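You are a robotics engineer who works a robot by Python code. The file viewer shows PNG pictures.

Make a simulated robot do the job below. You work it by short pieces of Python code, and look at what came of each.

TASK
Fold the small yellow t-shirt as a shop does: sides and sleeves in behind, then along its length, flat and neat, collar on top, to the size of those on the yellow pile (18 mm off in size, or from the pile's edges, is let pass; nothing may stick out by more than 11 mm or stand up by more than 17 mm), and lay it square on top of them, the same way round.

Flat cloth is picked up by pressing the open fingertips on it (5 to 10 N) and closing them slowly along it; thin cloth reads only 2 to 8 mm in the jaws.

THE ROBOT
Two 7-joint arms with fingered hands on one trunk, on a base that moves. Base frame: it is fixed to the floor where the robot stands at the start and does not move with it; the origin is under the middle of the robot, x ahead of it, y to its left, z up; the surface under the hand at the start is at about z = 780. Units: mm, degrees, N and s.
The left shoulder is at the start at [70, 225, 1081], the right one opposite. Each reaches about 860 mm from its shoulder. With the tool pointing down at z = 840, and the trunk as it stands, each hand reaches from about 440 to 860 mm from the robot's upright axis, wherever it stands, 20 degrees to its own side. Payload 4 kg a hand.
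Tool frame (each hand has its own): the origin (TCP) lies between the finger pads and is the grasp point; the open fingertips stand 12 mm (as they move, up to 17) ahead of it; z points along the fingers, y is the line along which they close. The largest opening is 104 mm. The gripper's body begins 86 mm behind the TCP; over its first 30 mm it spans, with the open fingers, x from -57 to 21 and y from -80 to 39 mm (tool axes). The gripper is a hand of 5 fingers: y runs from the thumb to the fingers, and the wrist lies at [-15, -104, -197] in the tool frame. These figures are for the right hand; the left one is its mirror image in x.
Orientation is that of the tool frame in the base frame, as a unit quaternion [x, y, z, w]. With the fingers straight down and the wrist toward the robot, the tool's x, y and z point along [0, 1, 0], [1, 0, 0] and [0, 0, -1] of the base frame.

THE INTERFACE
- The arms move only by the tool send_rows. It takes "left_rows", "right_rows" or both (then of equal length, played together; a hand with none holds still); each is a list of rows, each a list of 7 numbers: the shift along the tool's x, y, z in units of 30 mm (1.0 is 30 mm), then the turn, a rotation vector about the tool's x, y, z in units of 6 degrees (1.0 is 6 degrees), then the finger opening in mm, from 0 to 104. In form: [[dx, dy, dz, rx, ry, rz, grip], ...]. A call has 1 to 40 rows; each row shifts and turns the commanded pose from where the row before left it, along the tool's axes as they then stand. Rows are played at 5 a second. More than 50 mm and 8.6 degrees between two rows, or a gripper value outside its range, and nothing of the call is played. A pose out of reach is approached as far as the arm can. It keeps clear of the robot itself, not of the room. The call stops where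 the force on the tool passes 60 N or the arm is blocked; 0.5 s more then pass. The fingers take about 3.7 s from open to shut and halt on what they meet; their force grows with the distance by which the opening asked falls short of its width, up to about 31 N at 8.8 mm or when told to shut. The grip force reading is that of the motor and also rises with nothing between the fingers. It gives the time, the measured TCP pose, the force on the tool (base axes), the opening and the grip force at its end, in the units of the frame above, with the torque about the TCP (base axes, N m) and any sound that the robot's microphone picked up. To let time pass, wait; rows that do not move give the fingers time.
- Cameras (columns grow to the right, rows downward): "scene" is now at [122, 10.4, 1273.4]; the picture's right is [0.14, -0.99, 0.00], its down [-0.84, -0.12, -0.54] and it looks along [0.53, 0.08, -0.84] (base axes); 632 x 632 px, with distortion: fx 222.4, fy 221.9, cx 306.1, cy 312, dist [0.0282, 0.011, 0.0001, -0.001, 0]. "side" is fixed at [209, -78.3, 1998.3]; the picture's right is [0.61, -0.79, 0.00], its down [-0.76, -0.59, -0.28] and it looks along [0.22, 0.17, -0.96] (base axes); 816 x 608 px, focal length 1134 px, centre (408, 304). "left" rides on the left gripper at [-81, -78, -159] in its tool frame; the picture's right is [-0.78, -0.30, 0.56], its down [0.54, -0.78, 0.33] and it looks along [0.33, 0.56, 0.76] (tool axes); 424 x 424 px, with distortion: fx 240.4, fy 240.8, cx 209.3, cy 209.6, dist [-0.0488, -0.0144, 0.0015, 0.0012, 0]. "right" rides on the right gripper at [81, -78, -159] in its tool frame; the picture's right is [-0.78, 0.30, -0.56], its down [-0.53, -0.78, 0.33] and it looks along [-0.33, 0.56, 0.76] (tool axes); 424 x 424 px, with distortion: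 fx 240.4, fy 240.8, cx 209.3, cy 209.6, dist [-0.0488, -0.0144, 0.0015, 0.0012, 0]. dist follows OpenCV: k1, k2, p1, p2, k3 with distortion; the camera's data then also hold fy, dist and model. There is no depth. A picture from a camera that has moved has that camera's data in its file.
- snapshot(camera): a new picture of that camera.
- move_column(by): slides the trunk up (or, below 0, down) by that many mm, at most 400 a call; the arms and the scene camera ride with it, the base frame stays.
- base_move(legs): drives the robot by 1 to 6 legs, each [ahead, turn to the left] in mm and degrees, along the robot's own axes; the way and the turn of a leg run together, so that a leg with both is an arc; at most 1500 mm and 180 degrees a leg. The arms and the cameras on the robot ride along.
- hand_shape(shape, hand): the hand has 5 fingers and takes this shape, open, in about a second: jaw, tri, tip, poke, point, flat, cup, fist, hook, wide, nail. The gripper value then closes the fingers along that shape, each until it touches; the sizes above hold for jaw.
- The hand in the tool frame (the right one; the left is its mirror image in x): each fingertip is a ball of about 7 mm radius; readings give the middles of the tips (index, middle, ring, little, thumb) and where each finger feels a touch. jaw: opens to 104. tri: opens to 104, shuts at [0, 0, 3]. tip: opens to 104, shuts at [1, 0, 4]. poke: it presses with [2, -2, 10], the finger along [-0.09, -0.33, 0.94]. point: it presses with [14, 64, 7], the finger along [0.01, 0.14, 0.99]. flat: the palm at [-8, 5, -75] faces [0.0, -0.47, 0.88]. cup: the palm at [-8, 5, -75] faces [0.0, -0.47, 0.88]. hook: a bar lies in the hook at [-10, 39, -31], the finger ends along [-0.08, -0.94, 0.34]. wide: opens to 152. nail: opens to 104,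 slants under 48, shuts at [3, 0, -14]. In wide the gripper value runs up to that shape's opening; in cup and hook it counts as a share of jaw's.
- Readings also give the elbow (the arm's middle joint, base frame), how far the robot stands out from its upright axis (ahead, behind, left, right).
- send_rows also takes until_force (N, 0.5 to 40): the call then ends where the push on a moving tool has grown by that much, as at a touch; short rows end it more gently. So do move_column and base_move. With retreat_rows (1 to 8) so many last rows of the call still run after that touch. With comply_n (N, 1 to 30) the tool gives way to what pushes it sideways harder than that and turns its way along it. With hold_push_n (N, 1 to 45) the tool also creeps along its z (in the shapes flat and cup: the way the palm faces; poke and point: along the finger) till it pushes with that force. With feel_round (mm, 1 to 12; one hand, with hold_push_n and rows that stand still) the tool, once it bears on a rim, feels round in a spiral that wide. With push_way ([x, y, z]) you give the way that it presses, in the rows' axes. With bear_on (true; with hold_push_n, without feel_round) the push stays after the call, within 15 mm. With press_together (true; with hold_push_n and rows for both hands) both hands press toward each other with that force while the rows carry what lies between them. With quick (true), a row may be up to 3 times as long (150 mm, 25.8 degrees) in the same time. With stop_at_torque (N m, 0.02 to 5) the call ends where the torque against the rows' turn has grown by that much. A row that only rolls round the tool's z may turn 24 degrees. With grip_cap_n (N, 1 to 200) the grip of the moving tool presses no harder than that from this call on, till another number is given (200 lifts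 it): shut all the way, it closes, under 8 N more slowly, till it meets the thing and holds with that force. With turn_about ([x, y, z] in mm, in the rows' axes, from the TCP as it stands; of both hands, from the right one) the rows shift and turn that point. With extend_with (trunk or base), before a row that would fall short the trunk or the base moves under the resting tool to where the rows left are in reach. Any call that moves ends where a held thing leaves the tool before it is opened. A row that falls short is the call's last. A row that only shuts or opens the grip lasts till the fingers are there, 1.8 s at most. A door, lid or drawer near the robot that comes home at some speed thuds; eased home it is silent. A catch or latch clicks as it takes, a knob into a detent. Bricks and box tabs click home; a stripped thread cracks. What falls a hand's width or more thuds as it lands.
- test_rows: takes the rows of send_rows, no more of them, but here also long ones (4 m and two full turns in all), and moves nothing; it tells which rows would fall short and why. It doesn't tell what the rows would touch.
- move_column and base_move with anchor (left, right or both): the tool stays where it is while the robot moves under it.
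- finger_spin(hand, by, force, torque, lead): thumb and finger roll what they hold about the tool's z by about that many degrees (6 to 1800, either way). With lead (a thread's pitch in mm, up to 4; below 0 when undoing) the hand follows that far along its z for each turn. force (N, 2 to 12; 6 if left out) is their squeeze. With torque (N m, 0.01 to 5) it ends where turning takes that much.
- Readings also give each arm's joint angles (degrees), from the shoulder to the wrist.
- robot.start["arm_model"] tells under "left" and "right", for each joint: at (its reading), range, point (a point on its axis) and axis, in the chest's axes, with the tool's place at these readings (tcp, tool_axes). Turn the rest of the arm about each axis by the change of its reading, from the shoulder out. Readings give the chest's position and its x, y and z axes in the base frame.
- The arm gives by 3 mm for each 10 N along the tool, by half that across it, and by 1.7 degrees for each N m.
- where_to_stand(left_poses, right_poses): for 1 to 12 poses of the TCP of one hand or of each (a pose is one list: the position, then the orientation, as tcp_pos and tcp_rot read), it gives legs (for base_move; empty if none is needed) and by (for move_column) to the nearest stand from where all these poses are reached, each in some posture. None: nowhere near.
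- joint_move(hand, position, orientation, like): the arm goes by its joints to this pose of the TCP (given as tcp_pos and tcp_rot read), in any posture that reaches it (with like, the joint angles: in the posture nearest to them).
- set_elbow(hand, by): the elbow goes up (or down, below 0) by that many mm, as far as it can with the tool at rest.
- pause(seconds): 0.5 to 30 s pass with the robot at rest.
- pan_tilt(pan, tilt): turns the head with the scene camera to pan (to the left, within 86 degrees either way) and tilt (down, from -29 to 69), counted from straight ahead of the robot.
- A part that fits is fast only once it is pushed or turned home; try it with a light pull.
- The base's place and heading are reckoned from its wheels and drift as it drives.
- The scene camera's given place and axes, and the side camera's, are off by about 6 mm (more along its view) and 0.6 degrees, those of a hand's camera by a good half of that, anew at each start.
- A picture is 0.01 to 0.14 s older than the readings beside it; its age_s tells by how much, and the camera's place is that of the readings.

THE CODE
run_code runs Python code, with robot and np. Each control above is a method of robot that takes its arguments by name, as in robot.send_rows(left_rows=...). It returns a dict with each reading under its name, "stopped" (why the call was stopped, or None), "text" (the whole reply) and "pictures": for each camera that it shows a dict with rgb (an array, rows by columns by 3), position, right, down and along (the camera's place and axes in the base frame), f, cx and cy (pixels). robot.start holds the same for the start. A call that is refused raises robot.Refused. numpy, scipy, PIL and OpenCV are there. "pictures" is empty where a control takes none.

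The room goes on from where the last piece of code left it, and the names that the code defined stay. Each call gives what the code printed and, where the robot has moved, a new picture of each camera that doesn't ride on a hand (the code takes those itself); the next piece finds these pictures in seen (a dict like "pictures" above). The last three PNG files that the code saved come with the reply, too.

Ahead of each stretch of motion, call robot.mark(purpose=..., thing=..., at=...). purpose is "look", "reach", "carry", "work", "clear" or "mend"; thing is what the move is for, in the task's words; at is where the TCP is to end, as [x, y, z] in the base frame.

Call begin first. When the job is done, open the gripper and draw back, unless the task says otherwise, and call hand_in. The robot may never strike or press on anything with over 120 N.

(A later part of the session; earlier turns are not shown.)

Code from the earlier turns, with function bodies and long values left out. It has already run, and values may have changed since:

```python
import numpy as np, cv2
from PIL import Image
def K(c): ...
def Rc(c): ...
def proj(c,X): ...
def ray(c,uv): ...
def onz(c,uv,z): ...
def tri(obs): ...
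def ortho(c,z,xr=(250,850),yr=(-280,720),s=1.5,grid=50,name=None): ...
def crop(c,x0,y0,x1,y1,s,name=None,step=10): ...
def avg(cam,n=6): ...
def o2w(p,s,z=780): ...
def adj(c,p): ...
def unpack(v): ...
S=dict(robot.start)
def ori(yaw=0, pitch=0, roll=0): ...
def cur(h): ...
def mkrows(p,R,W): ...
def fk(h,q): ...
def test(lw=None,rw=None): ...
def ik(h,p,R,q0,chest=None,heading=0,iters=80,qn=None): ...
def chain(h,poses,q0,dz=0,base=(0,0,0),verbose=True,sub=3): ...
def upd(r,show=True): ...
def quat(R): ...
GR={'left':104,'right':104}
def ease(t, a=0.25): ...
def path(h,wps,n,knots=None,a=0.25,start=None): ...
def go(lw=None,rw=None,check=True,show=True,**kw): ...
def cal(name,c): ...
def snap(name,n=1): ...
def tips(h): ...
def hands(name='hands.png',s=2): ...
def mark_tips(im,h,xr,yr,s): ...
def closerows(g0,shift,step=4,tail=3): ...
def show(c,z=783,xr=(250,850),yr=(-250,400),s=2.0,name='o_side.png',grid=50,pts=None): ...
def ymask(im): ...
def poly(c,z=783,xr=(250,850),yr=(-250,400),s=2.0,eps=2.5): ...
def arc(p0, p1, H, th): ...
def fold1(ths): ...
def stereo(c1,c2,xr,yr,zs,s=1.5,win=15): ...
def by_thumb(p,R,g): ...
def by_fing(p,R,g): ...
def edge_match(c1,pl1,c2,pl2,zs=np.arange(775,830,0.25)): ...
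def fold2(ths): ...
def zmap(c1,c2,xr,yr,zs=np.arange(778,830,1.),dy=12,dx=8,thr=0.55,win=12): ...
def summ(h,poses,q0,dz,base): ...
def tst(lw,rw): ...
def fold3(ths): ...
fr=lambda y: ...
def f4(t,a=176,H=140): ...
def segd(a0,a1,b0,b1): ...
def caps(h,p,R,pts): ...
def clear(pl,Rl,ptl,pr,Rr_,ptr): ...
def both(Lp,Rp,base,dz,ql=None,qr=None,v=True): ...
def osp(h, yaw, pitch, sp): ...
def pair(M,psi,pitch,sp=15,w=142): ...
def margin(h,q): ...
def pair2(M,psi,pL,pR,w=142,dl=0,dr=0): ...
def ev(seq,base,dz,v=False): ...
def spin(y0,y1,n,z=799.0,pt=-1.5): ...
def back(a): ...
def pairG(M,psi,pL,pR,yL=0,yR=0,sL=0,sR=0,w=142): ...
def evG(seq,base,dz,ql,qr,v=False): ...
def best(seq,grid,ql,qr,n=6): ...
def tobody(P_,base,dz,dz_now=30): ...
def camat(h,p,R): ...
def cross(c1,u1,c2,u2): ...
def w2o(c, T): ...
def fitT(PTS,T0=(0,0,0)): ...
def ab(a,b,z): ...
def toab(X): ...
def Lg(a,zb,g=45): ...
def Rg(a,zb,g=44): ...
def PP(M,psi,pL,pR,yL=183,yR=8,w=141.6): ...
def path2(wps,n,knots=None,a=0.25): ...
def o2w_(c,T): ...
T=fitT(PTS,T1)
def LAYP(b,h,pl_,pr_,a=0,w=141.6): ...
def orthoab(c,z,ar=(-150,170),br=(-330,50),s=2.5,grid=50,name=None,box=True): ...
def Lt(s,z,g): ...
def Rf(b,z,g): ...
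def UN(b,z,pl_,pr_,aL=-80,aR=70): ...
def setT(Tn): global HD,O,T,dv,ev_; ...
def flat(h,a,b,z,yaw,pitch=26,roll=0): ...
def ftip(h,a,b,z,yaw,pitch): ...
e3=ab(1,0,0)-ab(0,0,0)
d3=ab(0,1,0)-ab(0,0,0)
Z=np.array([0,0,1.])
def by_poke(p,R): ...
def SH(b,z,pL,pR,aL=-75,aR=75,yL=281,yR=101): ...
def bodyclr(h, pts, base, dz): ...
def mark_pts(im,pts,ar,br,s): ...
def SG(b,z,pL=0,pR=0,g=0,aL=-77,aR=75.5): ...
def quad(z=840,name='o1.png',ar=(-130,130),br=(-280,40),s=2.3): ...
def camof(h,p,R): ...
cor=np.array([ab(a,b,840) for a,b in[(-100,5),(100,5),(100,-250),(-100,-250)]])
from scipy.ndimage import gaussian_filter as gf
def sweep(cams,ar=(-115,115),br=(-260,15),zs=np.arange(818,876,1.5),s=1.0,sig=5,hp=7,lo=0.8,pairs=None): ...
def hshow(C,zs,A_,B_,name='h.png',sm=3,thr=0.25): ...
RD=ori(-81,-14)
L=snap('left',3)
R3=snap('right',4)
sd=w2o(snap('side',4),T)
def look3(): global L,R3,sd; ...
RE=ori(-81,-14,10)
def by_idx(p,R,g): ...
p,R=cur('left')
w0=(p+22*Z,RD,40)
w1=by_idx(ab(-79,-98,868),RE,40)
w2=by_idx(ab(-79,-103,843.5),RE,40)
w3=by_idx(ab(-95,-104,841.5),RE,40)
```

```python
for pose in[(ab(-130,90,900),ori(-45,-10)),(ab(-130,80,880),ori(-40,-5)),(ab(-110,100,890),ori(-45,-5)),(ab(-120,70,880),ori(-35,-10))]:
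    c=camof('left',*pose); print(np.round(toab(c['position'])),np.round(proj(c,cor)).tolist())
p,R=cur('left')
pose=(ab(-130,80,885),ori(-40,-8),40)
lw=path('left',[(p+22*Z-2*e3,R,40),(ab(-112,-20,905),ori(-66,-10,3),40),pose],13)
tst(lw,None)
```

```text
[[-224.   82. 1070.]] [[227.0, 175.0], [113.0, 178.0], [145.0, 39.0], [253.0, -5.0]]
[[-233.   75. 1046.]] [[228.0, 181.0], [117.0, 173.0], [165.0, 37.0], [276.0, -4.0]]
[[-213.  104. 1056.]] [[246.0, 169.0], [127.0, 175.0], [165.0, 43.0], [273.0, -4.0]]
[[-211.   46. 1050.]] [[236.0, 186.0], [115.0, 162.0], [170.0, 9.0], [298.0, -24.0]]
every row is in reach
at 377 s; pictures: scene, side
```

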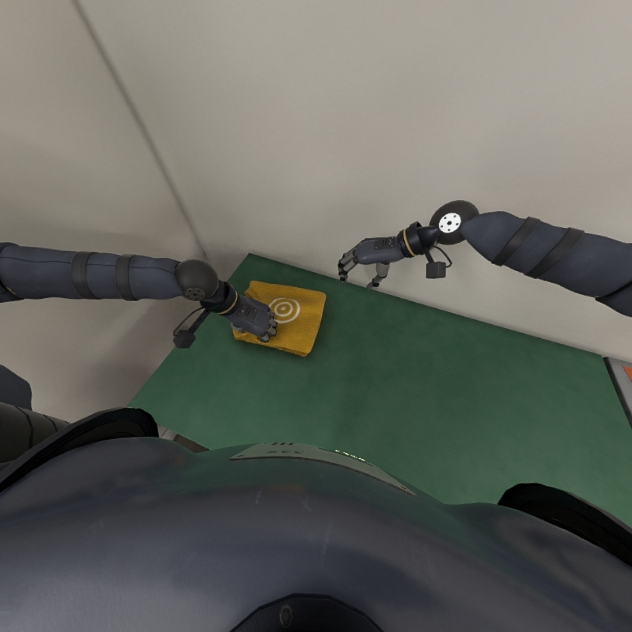

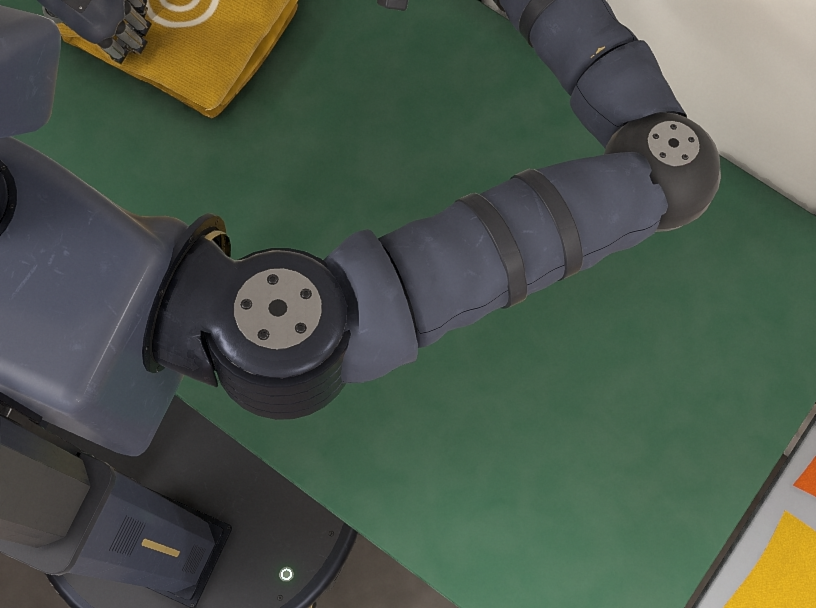

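```python
pose=(ab(-130,80,875),ori(-40,-2),40)
lw=path('left',[(p+22*Z-2*e3,R,40),(ab(-112,-20,900),ori(-66,-8,3),40),pose],13)
robot.mark(purpose='clear',thing='yellow t-shirt',at=[float(x) for x in pose[0]])
go(lw=lw)
L=snap('left',5); Rr=R3=snap('right',5); sd=w2o(snap('side',5),T); sc=snap('scene',5)
a=crop(R3,30,50,240,260,4,None,10); b=crop(L,100,10,310,220,4,None,10)
Image.fromarray(np.hstack([a,b])).save('r.png')
crop(sd,40,0,320,140,5,'s.png',10)
quad(843)
```

```text
t 380.2 stopped: None chest [203.4, 327.5, 1182.3]
   left [451.8, 747.6, 875.5] [-0.8, -0.6, 1.2] 40.0 0.0 [82.6, 100.3, -105.5, 125.9, 100.2, -41.0, -39.9]
   right [712.0, 387.5, 944.2] [-0.3, 0.6, -1.1] 50.8 0.1 [83.1, 44.0, -90.8, 99.3, 111.9, -47.5, -41.2]
at 380 s; pictures: scene, side, r.png, s.png, o1.png
```

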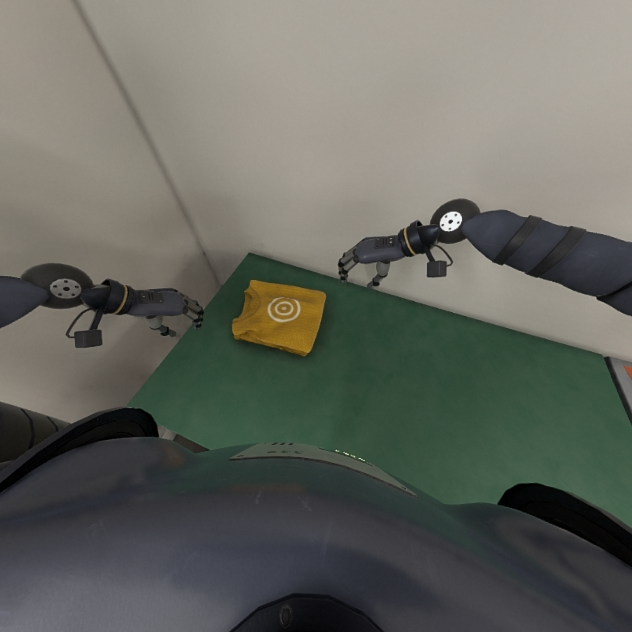

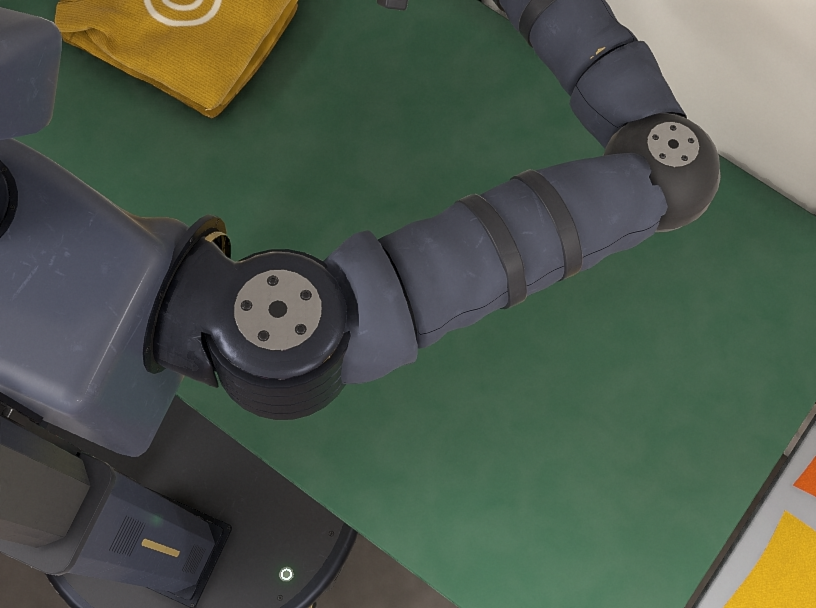

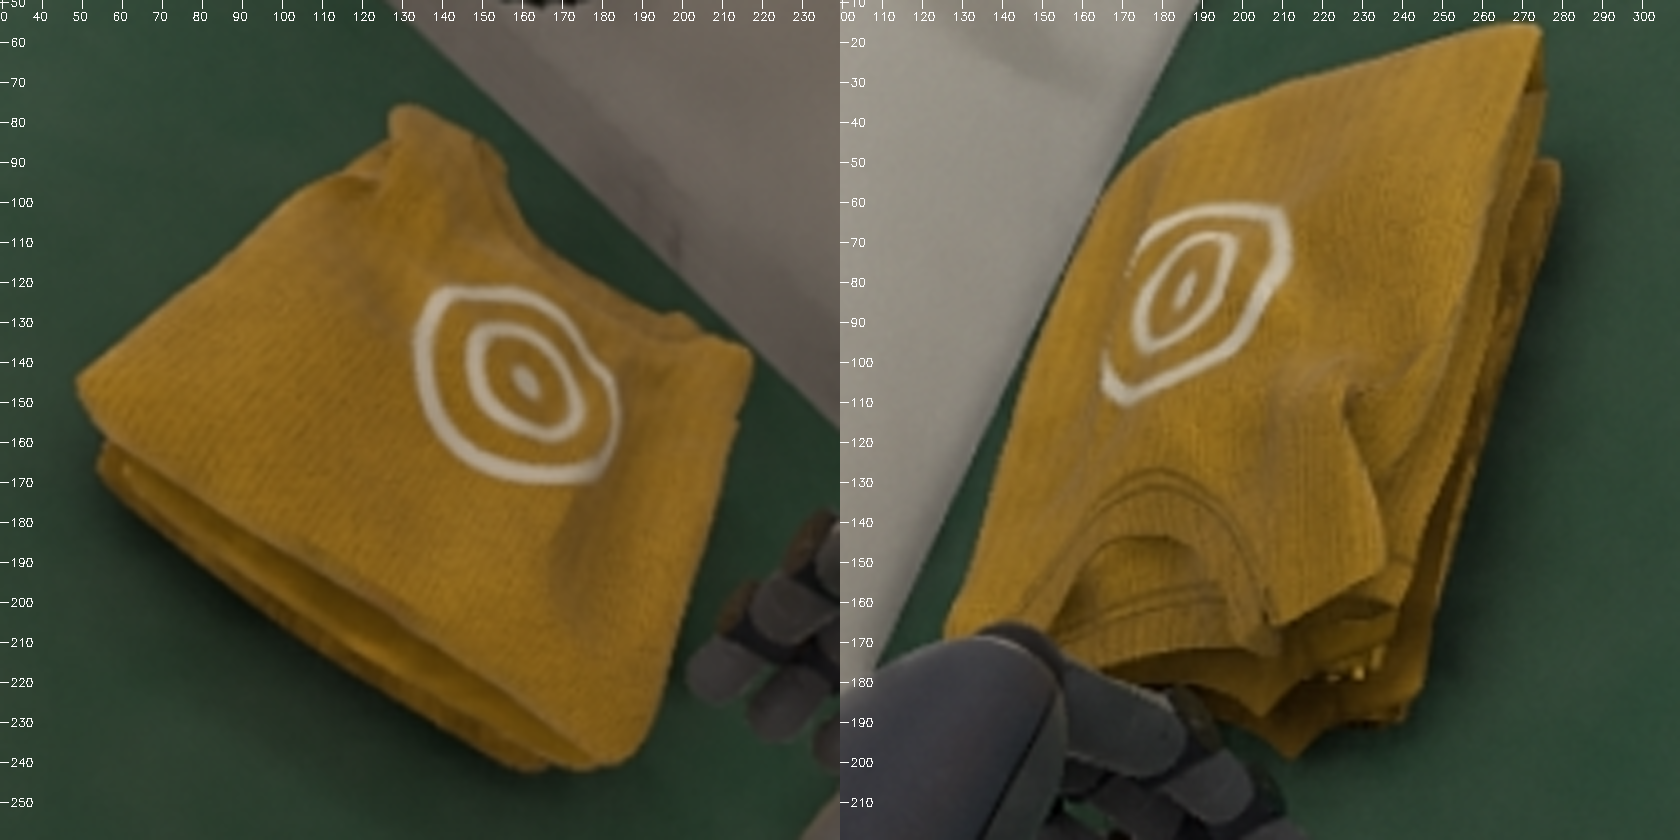

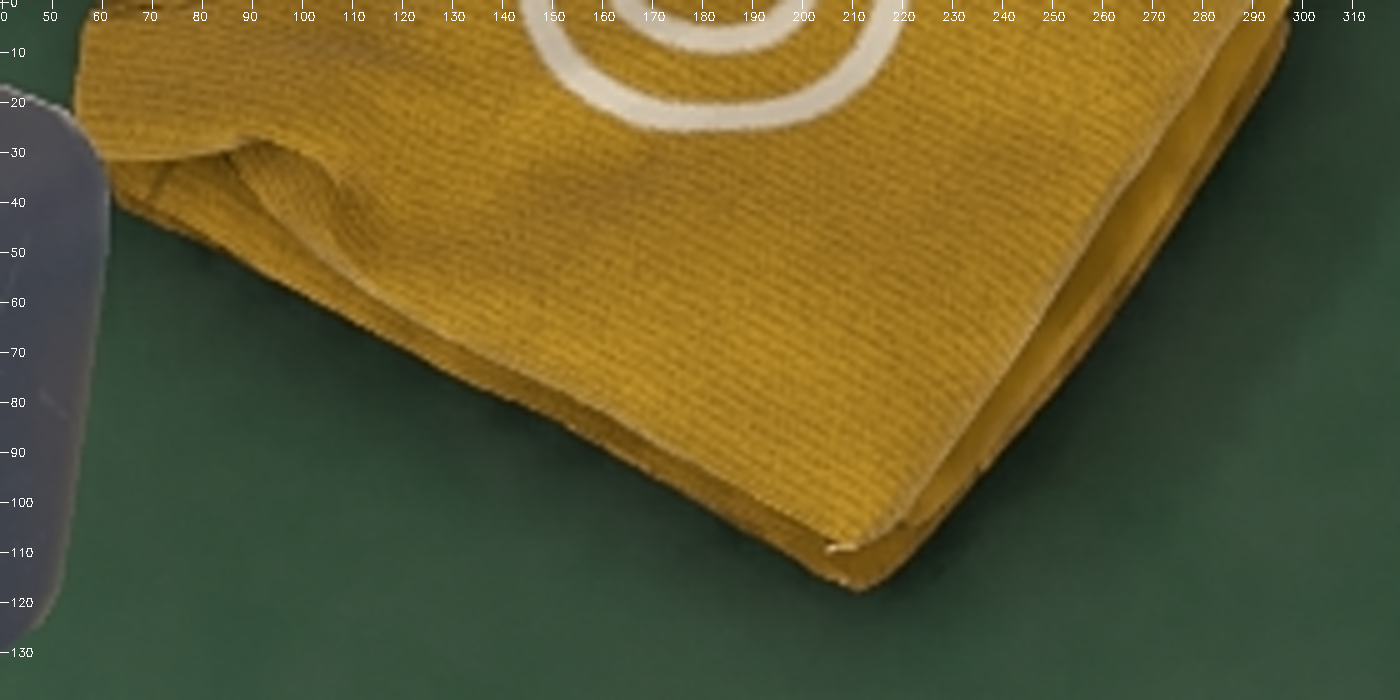

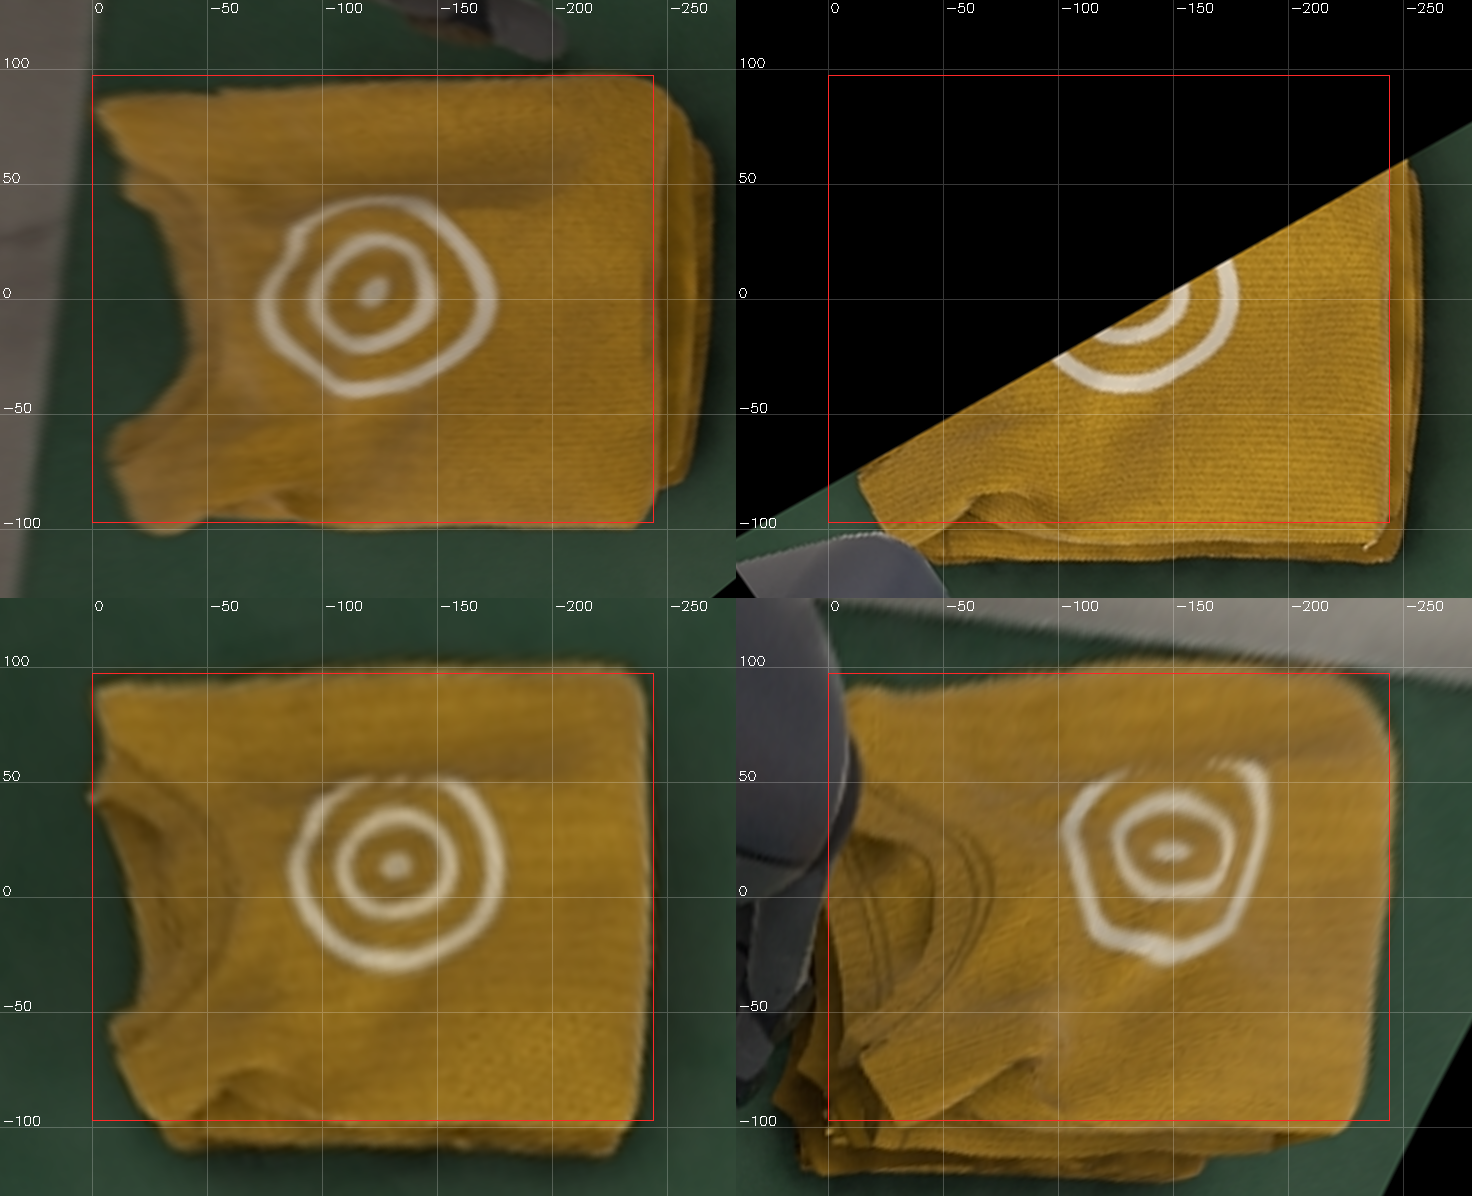

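```python
V2=dict(L=L,R=R3,sd=sd,sc=sc)
def pair(a,b,zs,ar=(-120,115),br=(-260,15),s=2.0,name='p.png'):
    rows=[]
    for z in zs:
        ia=orthoab(a,z,ar=ar,br=br,s=s,box=False); ib=orthoab(b,z,ar=ar,br=br,s=s,box=False)
        ga=cv2.cvtColor(ia,cv2.COLOR_RGB2GRAY).astype(float); gb=cv2.cvtColor(ib,cv2.COLOR_RGB2GRAY).astype(float)
        ga=np.clip(128+4*(ga-gf(ga,14)),0,255); gb=np.clip(128+4*(gb-gf(gb,14)),0,255)
        im=np.dstack([ga,gb,gb]).astype(np.uint8); cv2.putText(im,str(z),(20,40),0,1,(255,255,0),2); rows.append(im)
    n=len(rows)//2
    Image.fromarray(np.vstack([np.hstack(rows[:n]),np.hstack(rows[n:])])).save(name)
pair(R3,L,[836,840,844,848,852,856])
C=sweep([R3,L,sd],sig=6,hp=9,lo=1.2); H,q=hshow(*C)
```

```text
at 380 s; pictures: p.png, h.png
```

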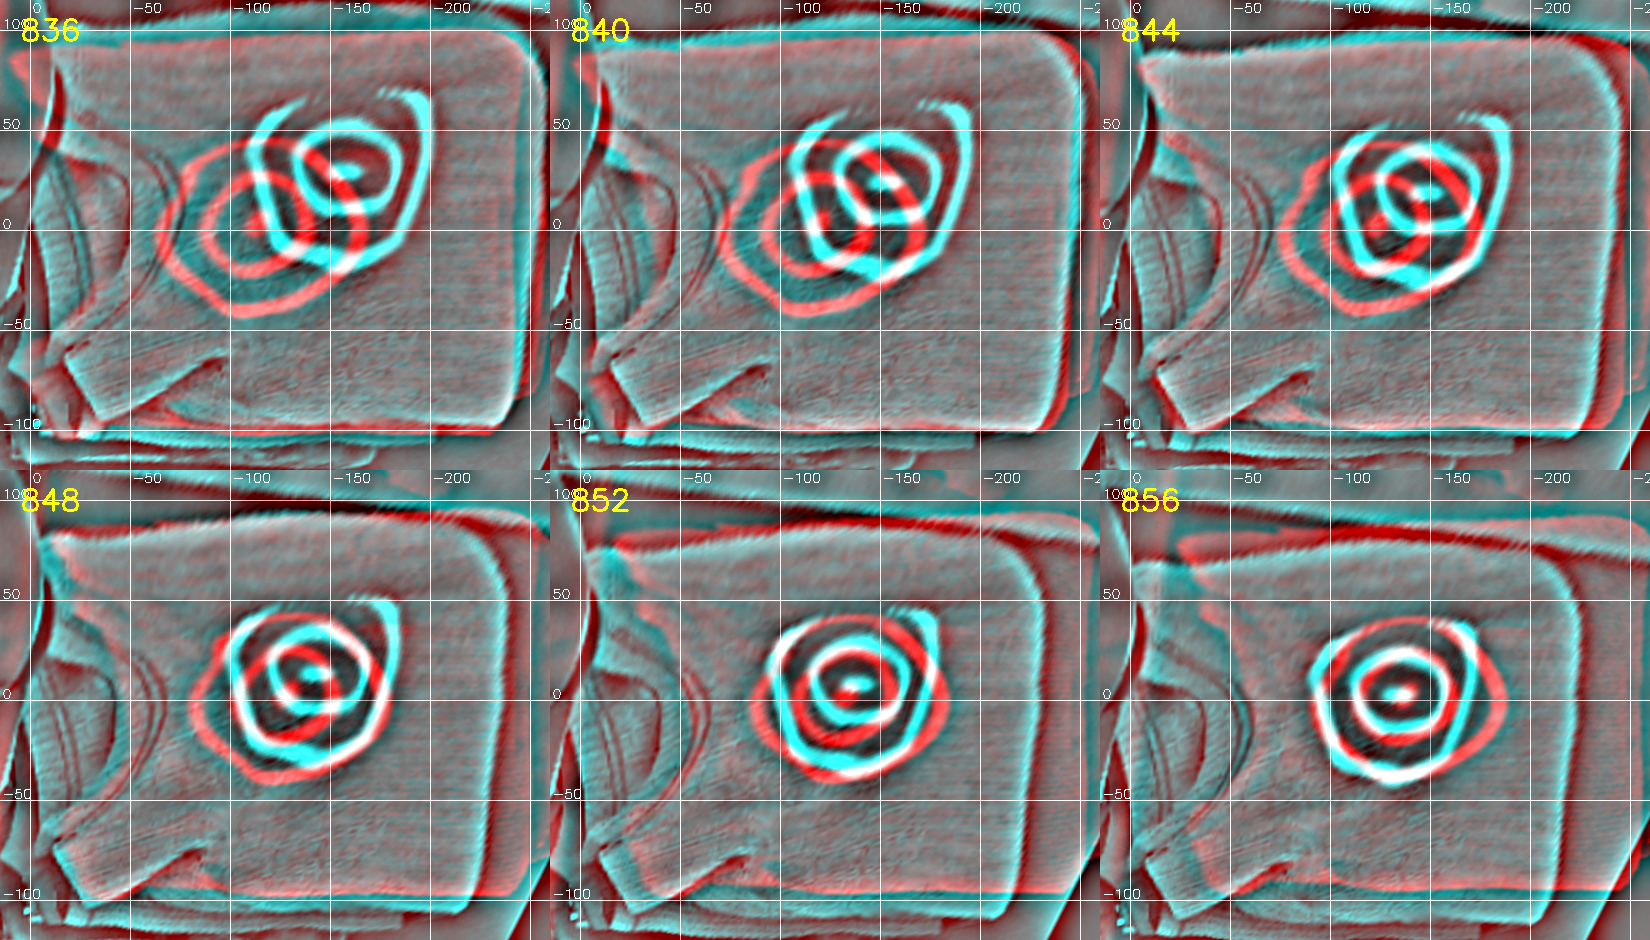

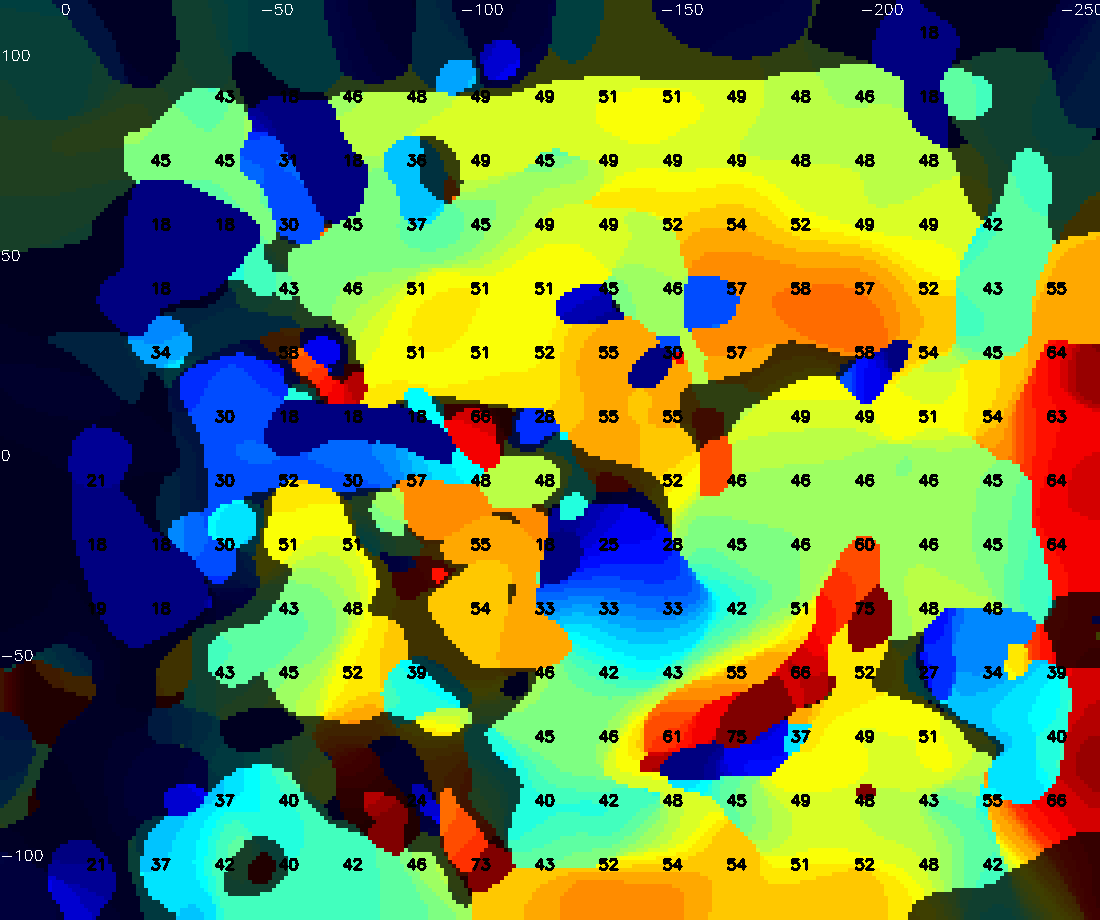

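```python
RE=ori(-81,-16,18)
w1=by_idx(ab(-89,-37,866),RE,40); w2=by_idx(ab(-90,-38,840),RE,40)
robot.mark(purpose='reach',thing='near shoulder of the yellow t-shirt',at=[float(x) for x in w2[0]])
go(lw=path('left',[w1,w2],12))
look3()
w3=by_idx(ab(-88,-21,838),RE,40)
robot.mark(purpose='work',thing='near shoulder of the yellow t-shirt',at=[float(x) for x in w3[0]])
go(lw=path('left',[w3],6))
look3()
```

```text
t 383.1 stopped: None chest [203.3, 327.3, 1186.4]
   left [509.3, 661.1, 852.8] [0.7, 2.0, 3.5] 40.0 0.1 [80.5, 76.4, -106.3, 131.3, 72.8, -46.4, -46.2]
   right [711.8, 387.4, 944.2] [0.8, 0.1, -1.3] 50.8 0.2 [82.7, 43.9, -90.9, 99.2, 111.7, -47.2, -41.5]
[array([[-90., -39., 840.]]), array([[-74., -40., 845.]]), array([[-60., -43., 852.]]), array([[-48., -49., 868.]]), array([[-86.,  13., 858.]])]
t 384.6 stopped: None chest [203.5, 327.4, 1186.4]
   left [508.8, 678.9, 851.2] [0.6, 0.8, 0.0] 40.0 0.1 [80.4, 78.7, -106.1, 129.6, 75.8, -45.8, -50.9]
   right [712.0, 387.5, 944.0] [0.9, 0.3, -1.3] 50.8 0.0 [82.7, 43.9, -90.9, 99.2, 111.7, -47.2, -41.5]
[array([[-88., -21., 838.]]), array([[-72., -22., 843.]]), array([[-58., -25., 851.]]), array([[-46., -31., 867.]]), array([[-84.,  31., 857.]])]
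at 385 s; pictures: scene, side, r.png, s.png
```

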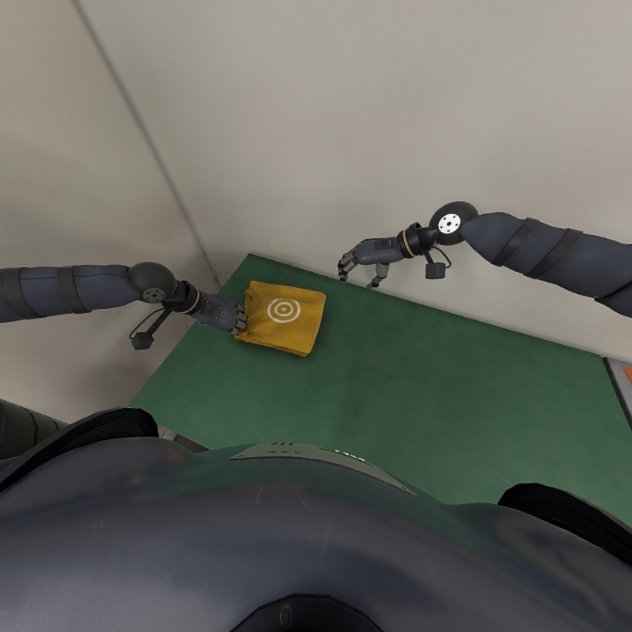

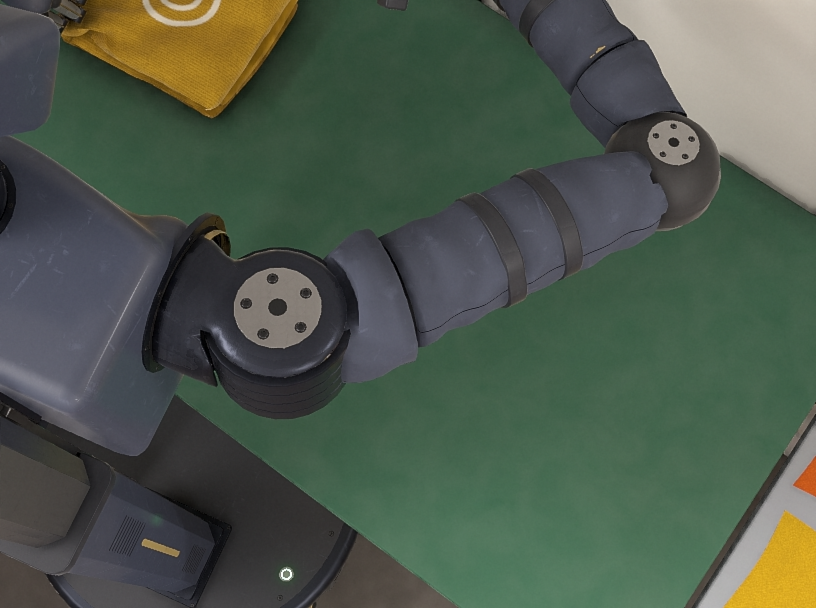

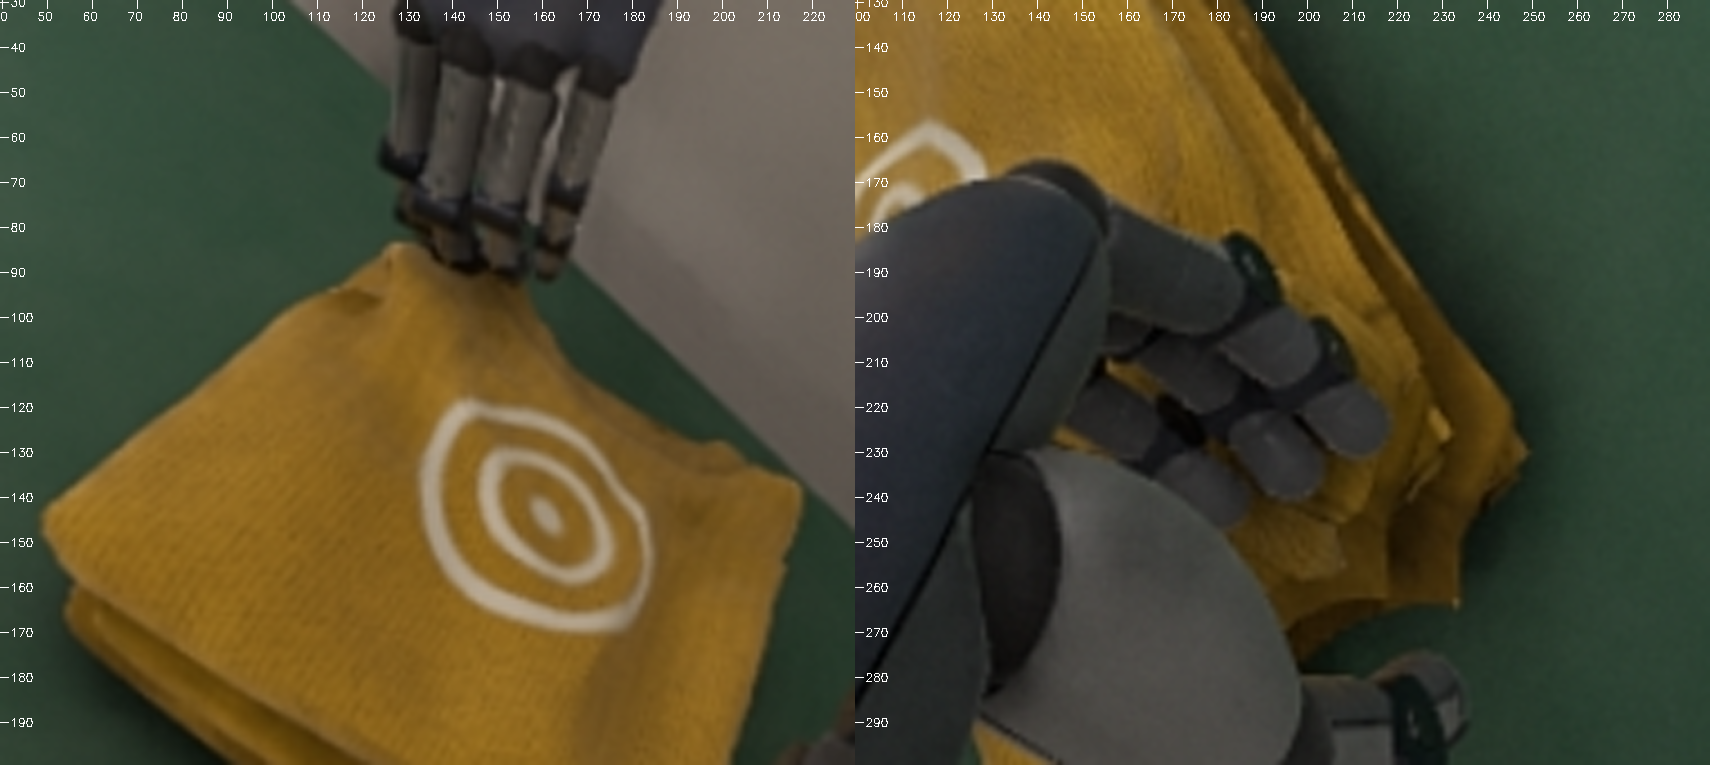

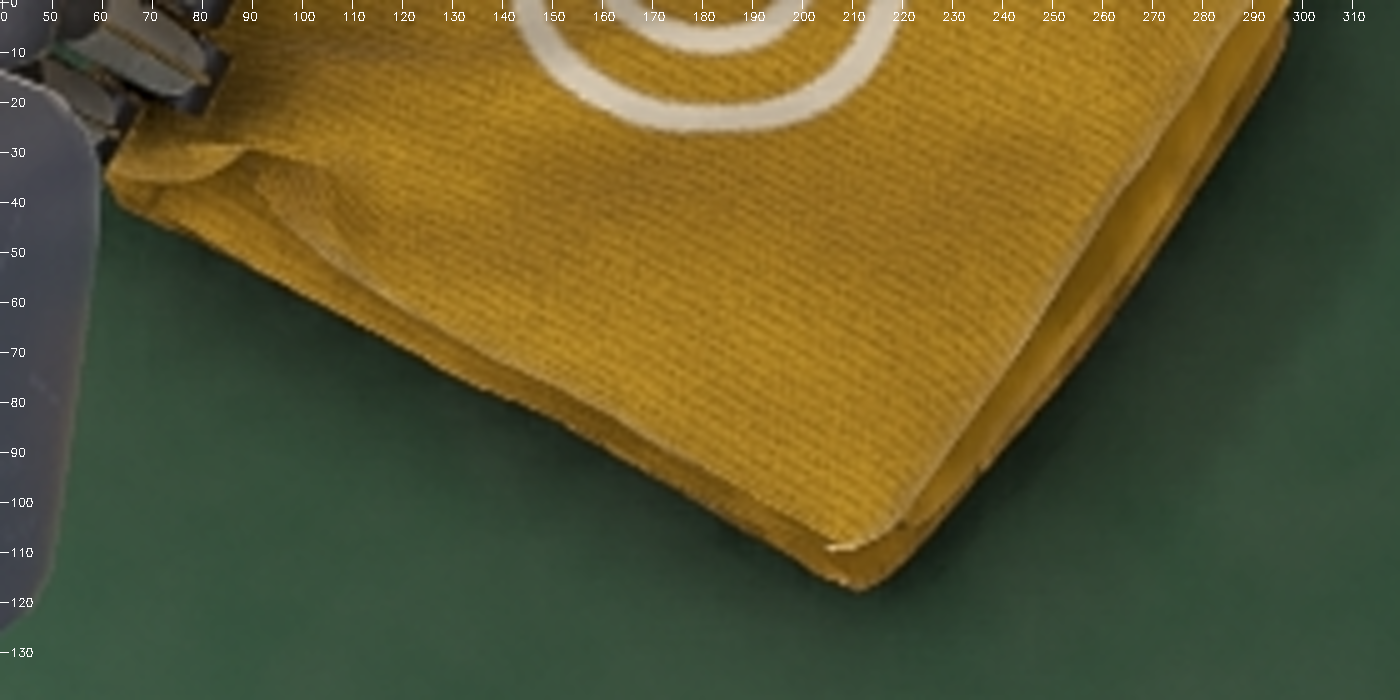

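```python
for yaw in(99,112,125):
    h0=flat('right',2,-145,885,yaw,27); h1=flat('right',2,-145,832,yaw,27)
    rw=path('right',[h0,h1],16)
    a=ik('right',h1[0],h1[1],np.array(S['right_joint angles']),np.array(S['chest position']),13.9)
    print(yaw,np.round(a[0]),round(a[1],1),'elbow',np.round(a[3][3]),'wrist',np.round(a[3][5]),'cam',np.round(toab(h1[0]+h1[1]@np.array([81,-78,-159.]))))
    tst(None,rw)
```

```text
99 [ 47.  28. -83.  88. 110. -24. -66.] 0.0 elbow [574.  48. 983.] wrist [658. 333. 893.] cam [[ -84. -320.  871.]]
every row is in reach
112 [ 47.  22. -77.  76. 119. -43. -82.] 0.0 elbow [577.  78. 978.] wrist [705. 348. 893.] cam [[ -42. -335.  871.]]
every row is in reach
125 [ 51.  15. -75.  62. 123. -61. -93.] 0.0 elbow [587. 123. 984.] wrist [747. 373. 893.] cam [[   2. -340.  871.]]
every row is in reach
at 385 s; pictures: scene, side
```

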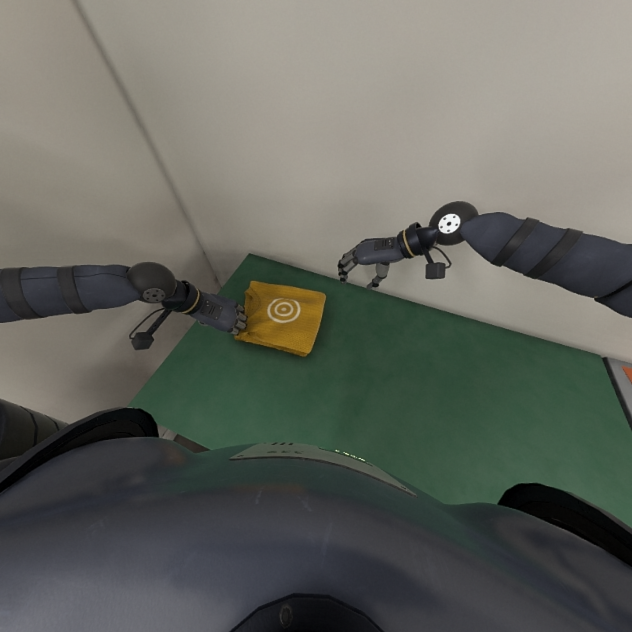

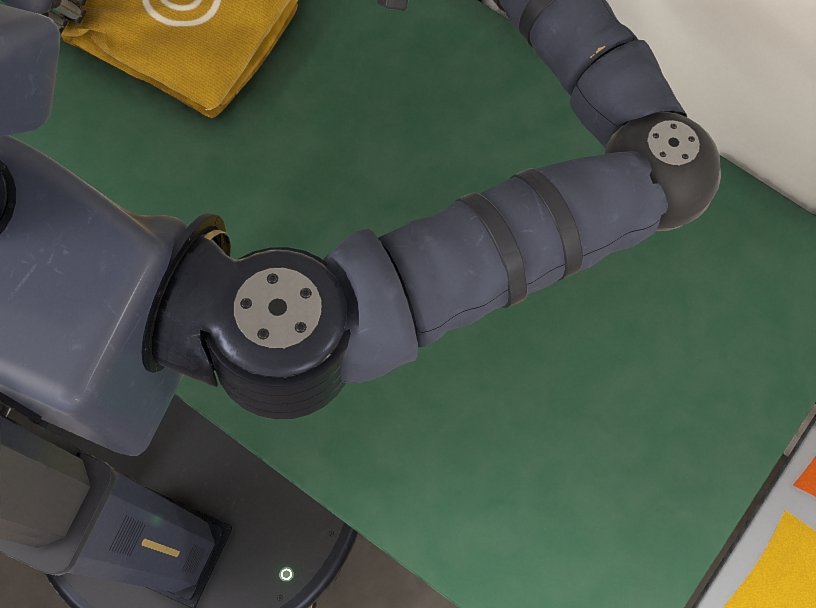

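```python
h0=flat('right',4,-138,878,120,27)
robot.mark(purpose='work',thing='folded yellow t-shirt',at=[float(x) for x in flat('right',4,-138,832,120,27)[0]])
upd(robot.hand_shape(shape='flat',hand='right')); GR['right']=104
p,R=cur('left'); poseL=(ab(-130,80,875),ori(-40,-2),40)
lw=path('left',[(p+18*Z+2*d3,R,40),poseL],14)
go(lw=lw,rw=path('right',[h0],14))
print([np.round(toab(t)) for t in tips('right')])
h1=flat('right',4,-138,826,120,27)
go(rw=path('right',[h1],12,a=0),until_force=9)
print([np.round(toab(t)) for t in tips('right')],S.get('right_touch'))
L=snap('left',4); sd=w2o(snap('side',4),T)
crop(L,100,0,320,220,5,'l.png',10)
```

```text
t 385.5 stopped: None chest [203.4, 327.5, 1186.4]
   left [508.7, 678.8, 851.1] [0.6, 0.8, 0.0] 40.0 0.0 [80.4, 78.6, -106.1, 129.6, 75.8, -45.8, -50.9]
   right [711.9, 387.5, 944.1] [0.8, 0.3, -1.3] 96.1 0.0 [82.7, 43.9, -90.9, 99.2, 111.7, -47.2, -41.5]
t 388.8 stopped: None chest [203.5, 327.4, 1185.1]
   left [452.2, 747.3, 874.6] [-0.4, -1.6, 0.5] 40.0 0.1 [86.0, 100.2, -109.3, 125.6, 99.5, -41.0, -40.0]
   right [627.4, 519.7, 810.5] [-0.2, 0.3, -0.9] 0.0 0.0 [55.8, 20.3, -80.6, 74.0, 125.8, -51.3, -83.5]
[array([[ -28., -107.,  877.]]), array([[-12., -88., 876.]]), array([[ 12., -88., 876.]]), array([[  43., -104.,  876.]]), array([[ -38., -159.,  878.]])]
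t 391.7 stopped: stopped in row 12 (right hand): the force on the tool changed by as much as was asked; the commanded pose now lies on the row's line, as far along as the tool got chest [203.1, 327.3, 1185.1]
   left [451.9, 747.3, 874.4] [-0.3, -1.5, 0.7] 40.0 0.1 [86.0, 100.1, -109.4, 125.6, 99.5, -41.0, -40.0]
   right [627.7, 522.0, 772.2] [0.2, -0.3, 2.2] 96.1 0.0 [51.2, 17.6, -78.3, 67.7, 125.1, -52.4, -89.7]
[array([[ -27., -105.,  839.]]), array([[-10., -87., 842.]]), array([[ 13., -87., 840.]]), array([[  43., -104.,  840.]]), array([[ -38., -158.,  840.]])] [None, [-11.8, 35.0, -0.5], None, None, None]
at 392 s; pictures: scene, side, l.png
```

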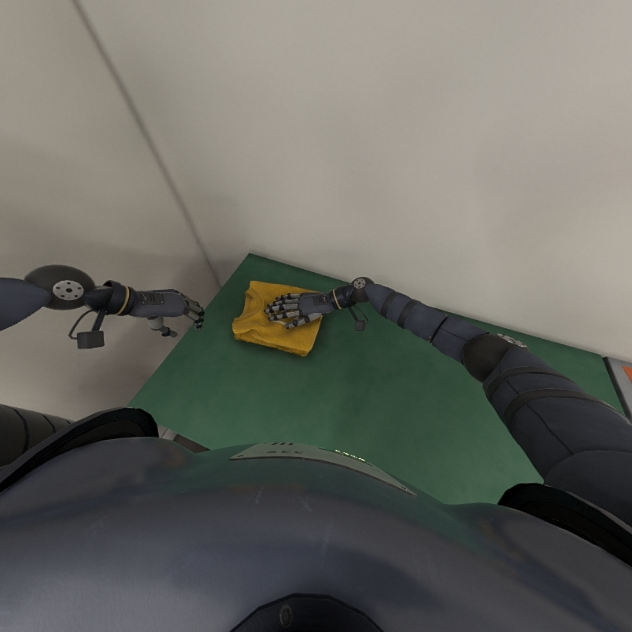

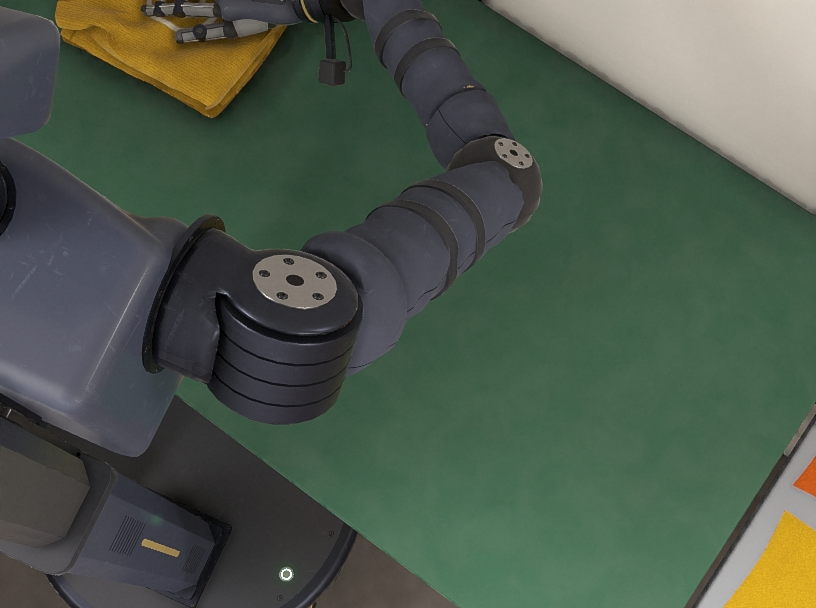

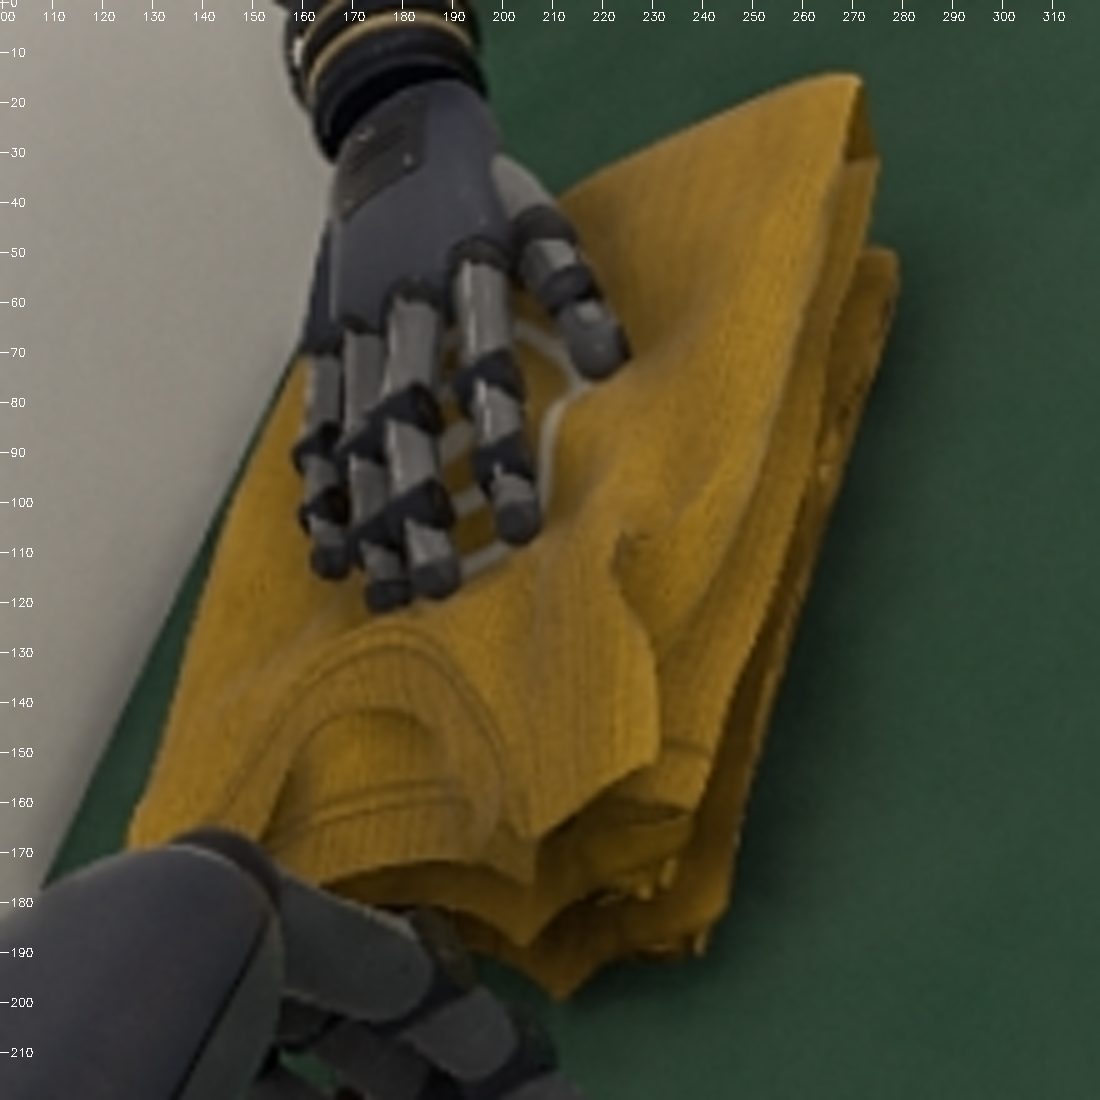

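```python
upd(robot.send_rows(right_rows=[[0,0,0,0,0,0,104]]*6,hold_push_n=12))
print([np.round(toab(t)) for t in tips('right')])
p,R=cur('right')
poseR=(ab(75,-330,925),ori(99,10),104)
robot.mark(purpose='clear',thing='folded yellow t-shirt',at=[float(x) for x in poseR[0]])
rw=path('right',[(p+20*Z,R,104),(p+55*Z-8*d3,R,104),poseR],18,knots=[0,0.2,0.4,1])
go(rw=rw)
L=snap('left',5); Rr=R4=snap('right',5); sd=w2o(snap('side',5),T); sc=snap('scene',5)
a=crop(R4,30,50,240,260,4,None,10); b=crop(L,100,10,310,220,4,None,10)
Image.fromarray(np.hstack([a,b])).save('r.png')
pair(R4,L,[836,840,844,848,852,856])
```

```text
t 393.6 stopped: None chest [202.2, 326.8, 1185.2]
   left [451.3, 746.9, 874.8] [-0.5, -1.4, 0.4] 40.0 0.0 [86.0, 100.1, -109.4, 125.6, 99.5, -41.0, -40.1]
   right [627.5, 521.8, 769.9] [-0.7, -0.6, 11.0] 96.1 0.1 [50.8, 17.2, -78.0, 66.8, 125.3, -52.9, -90.5]
[array([[ -27., -105.,  837.]]), array([[-11., -86., 837.]]), array([[ 13., -88., 834.]]), array([[  44., -102.,  838.]]), array([[ -36., -157.,  838.]])]
t 397.8 stopped: None chest [203.5, 327.7, 1185.0]
   left [452.3, 747.7, 874.3] [-0.3, -0.3, -0.9] 40.0 0.1 [86.1, 100.2, -109.3, 125.6, 99.5, -41.0, -40.0]
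   right [714.7, 374.6, 920.4] [-0.2, 0.6, -2.4] 0.0 0.1 [76.4, 45.7, -86.6, 98.7, 109.9, -47.9, -44.7]
at 398 s; pictures: scene, side, r.png, p.png
```

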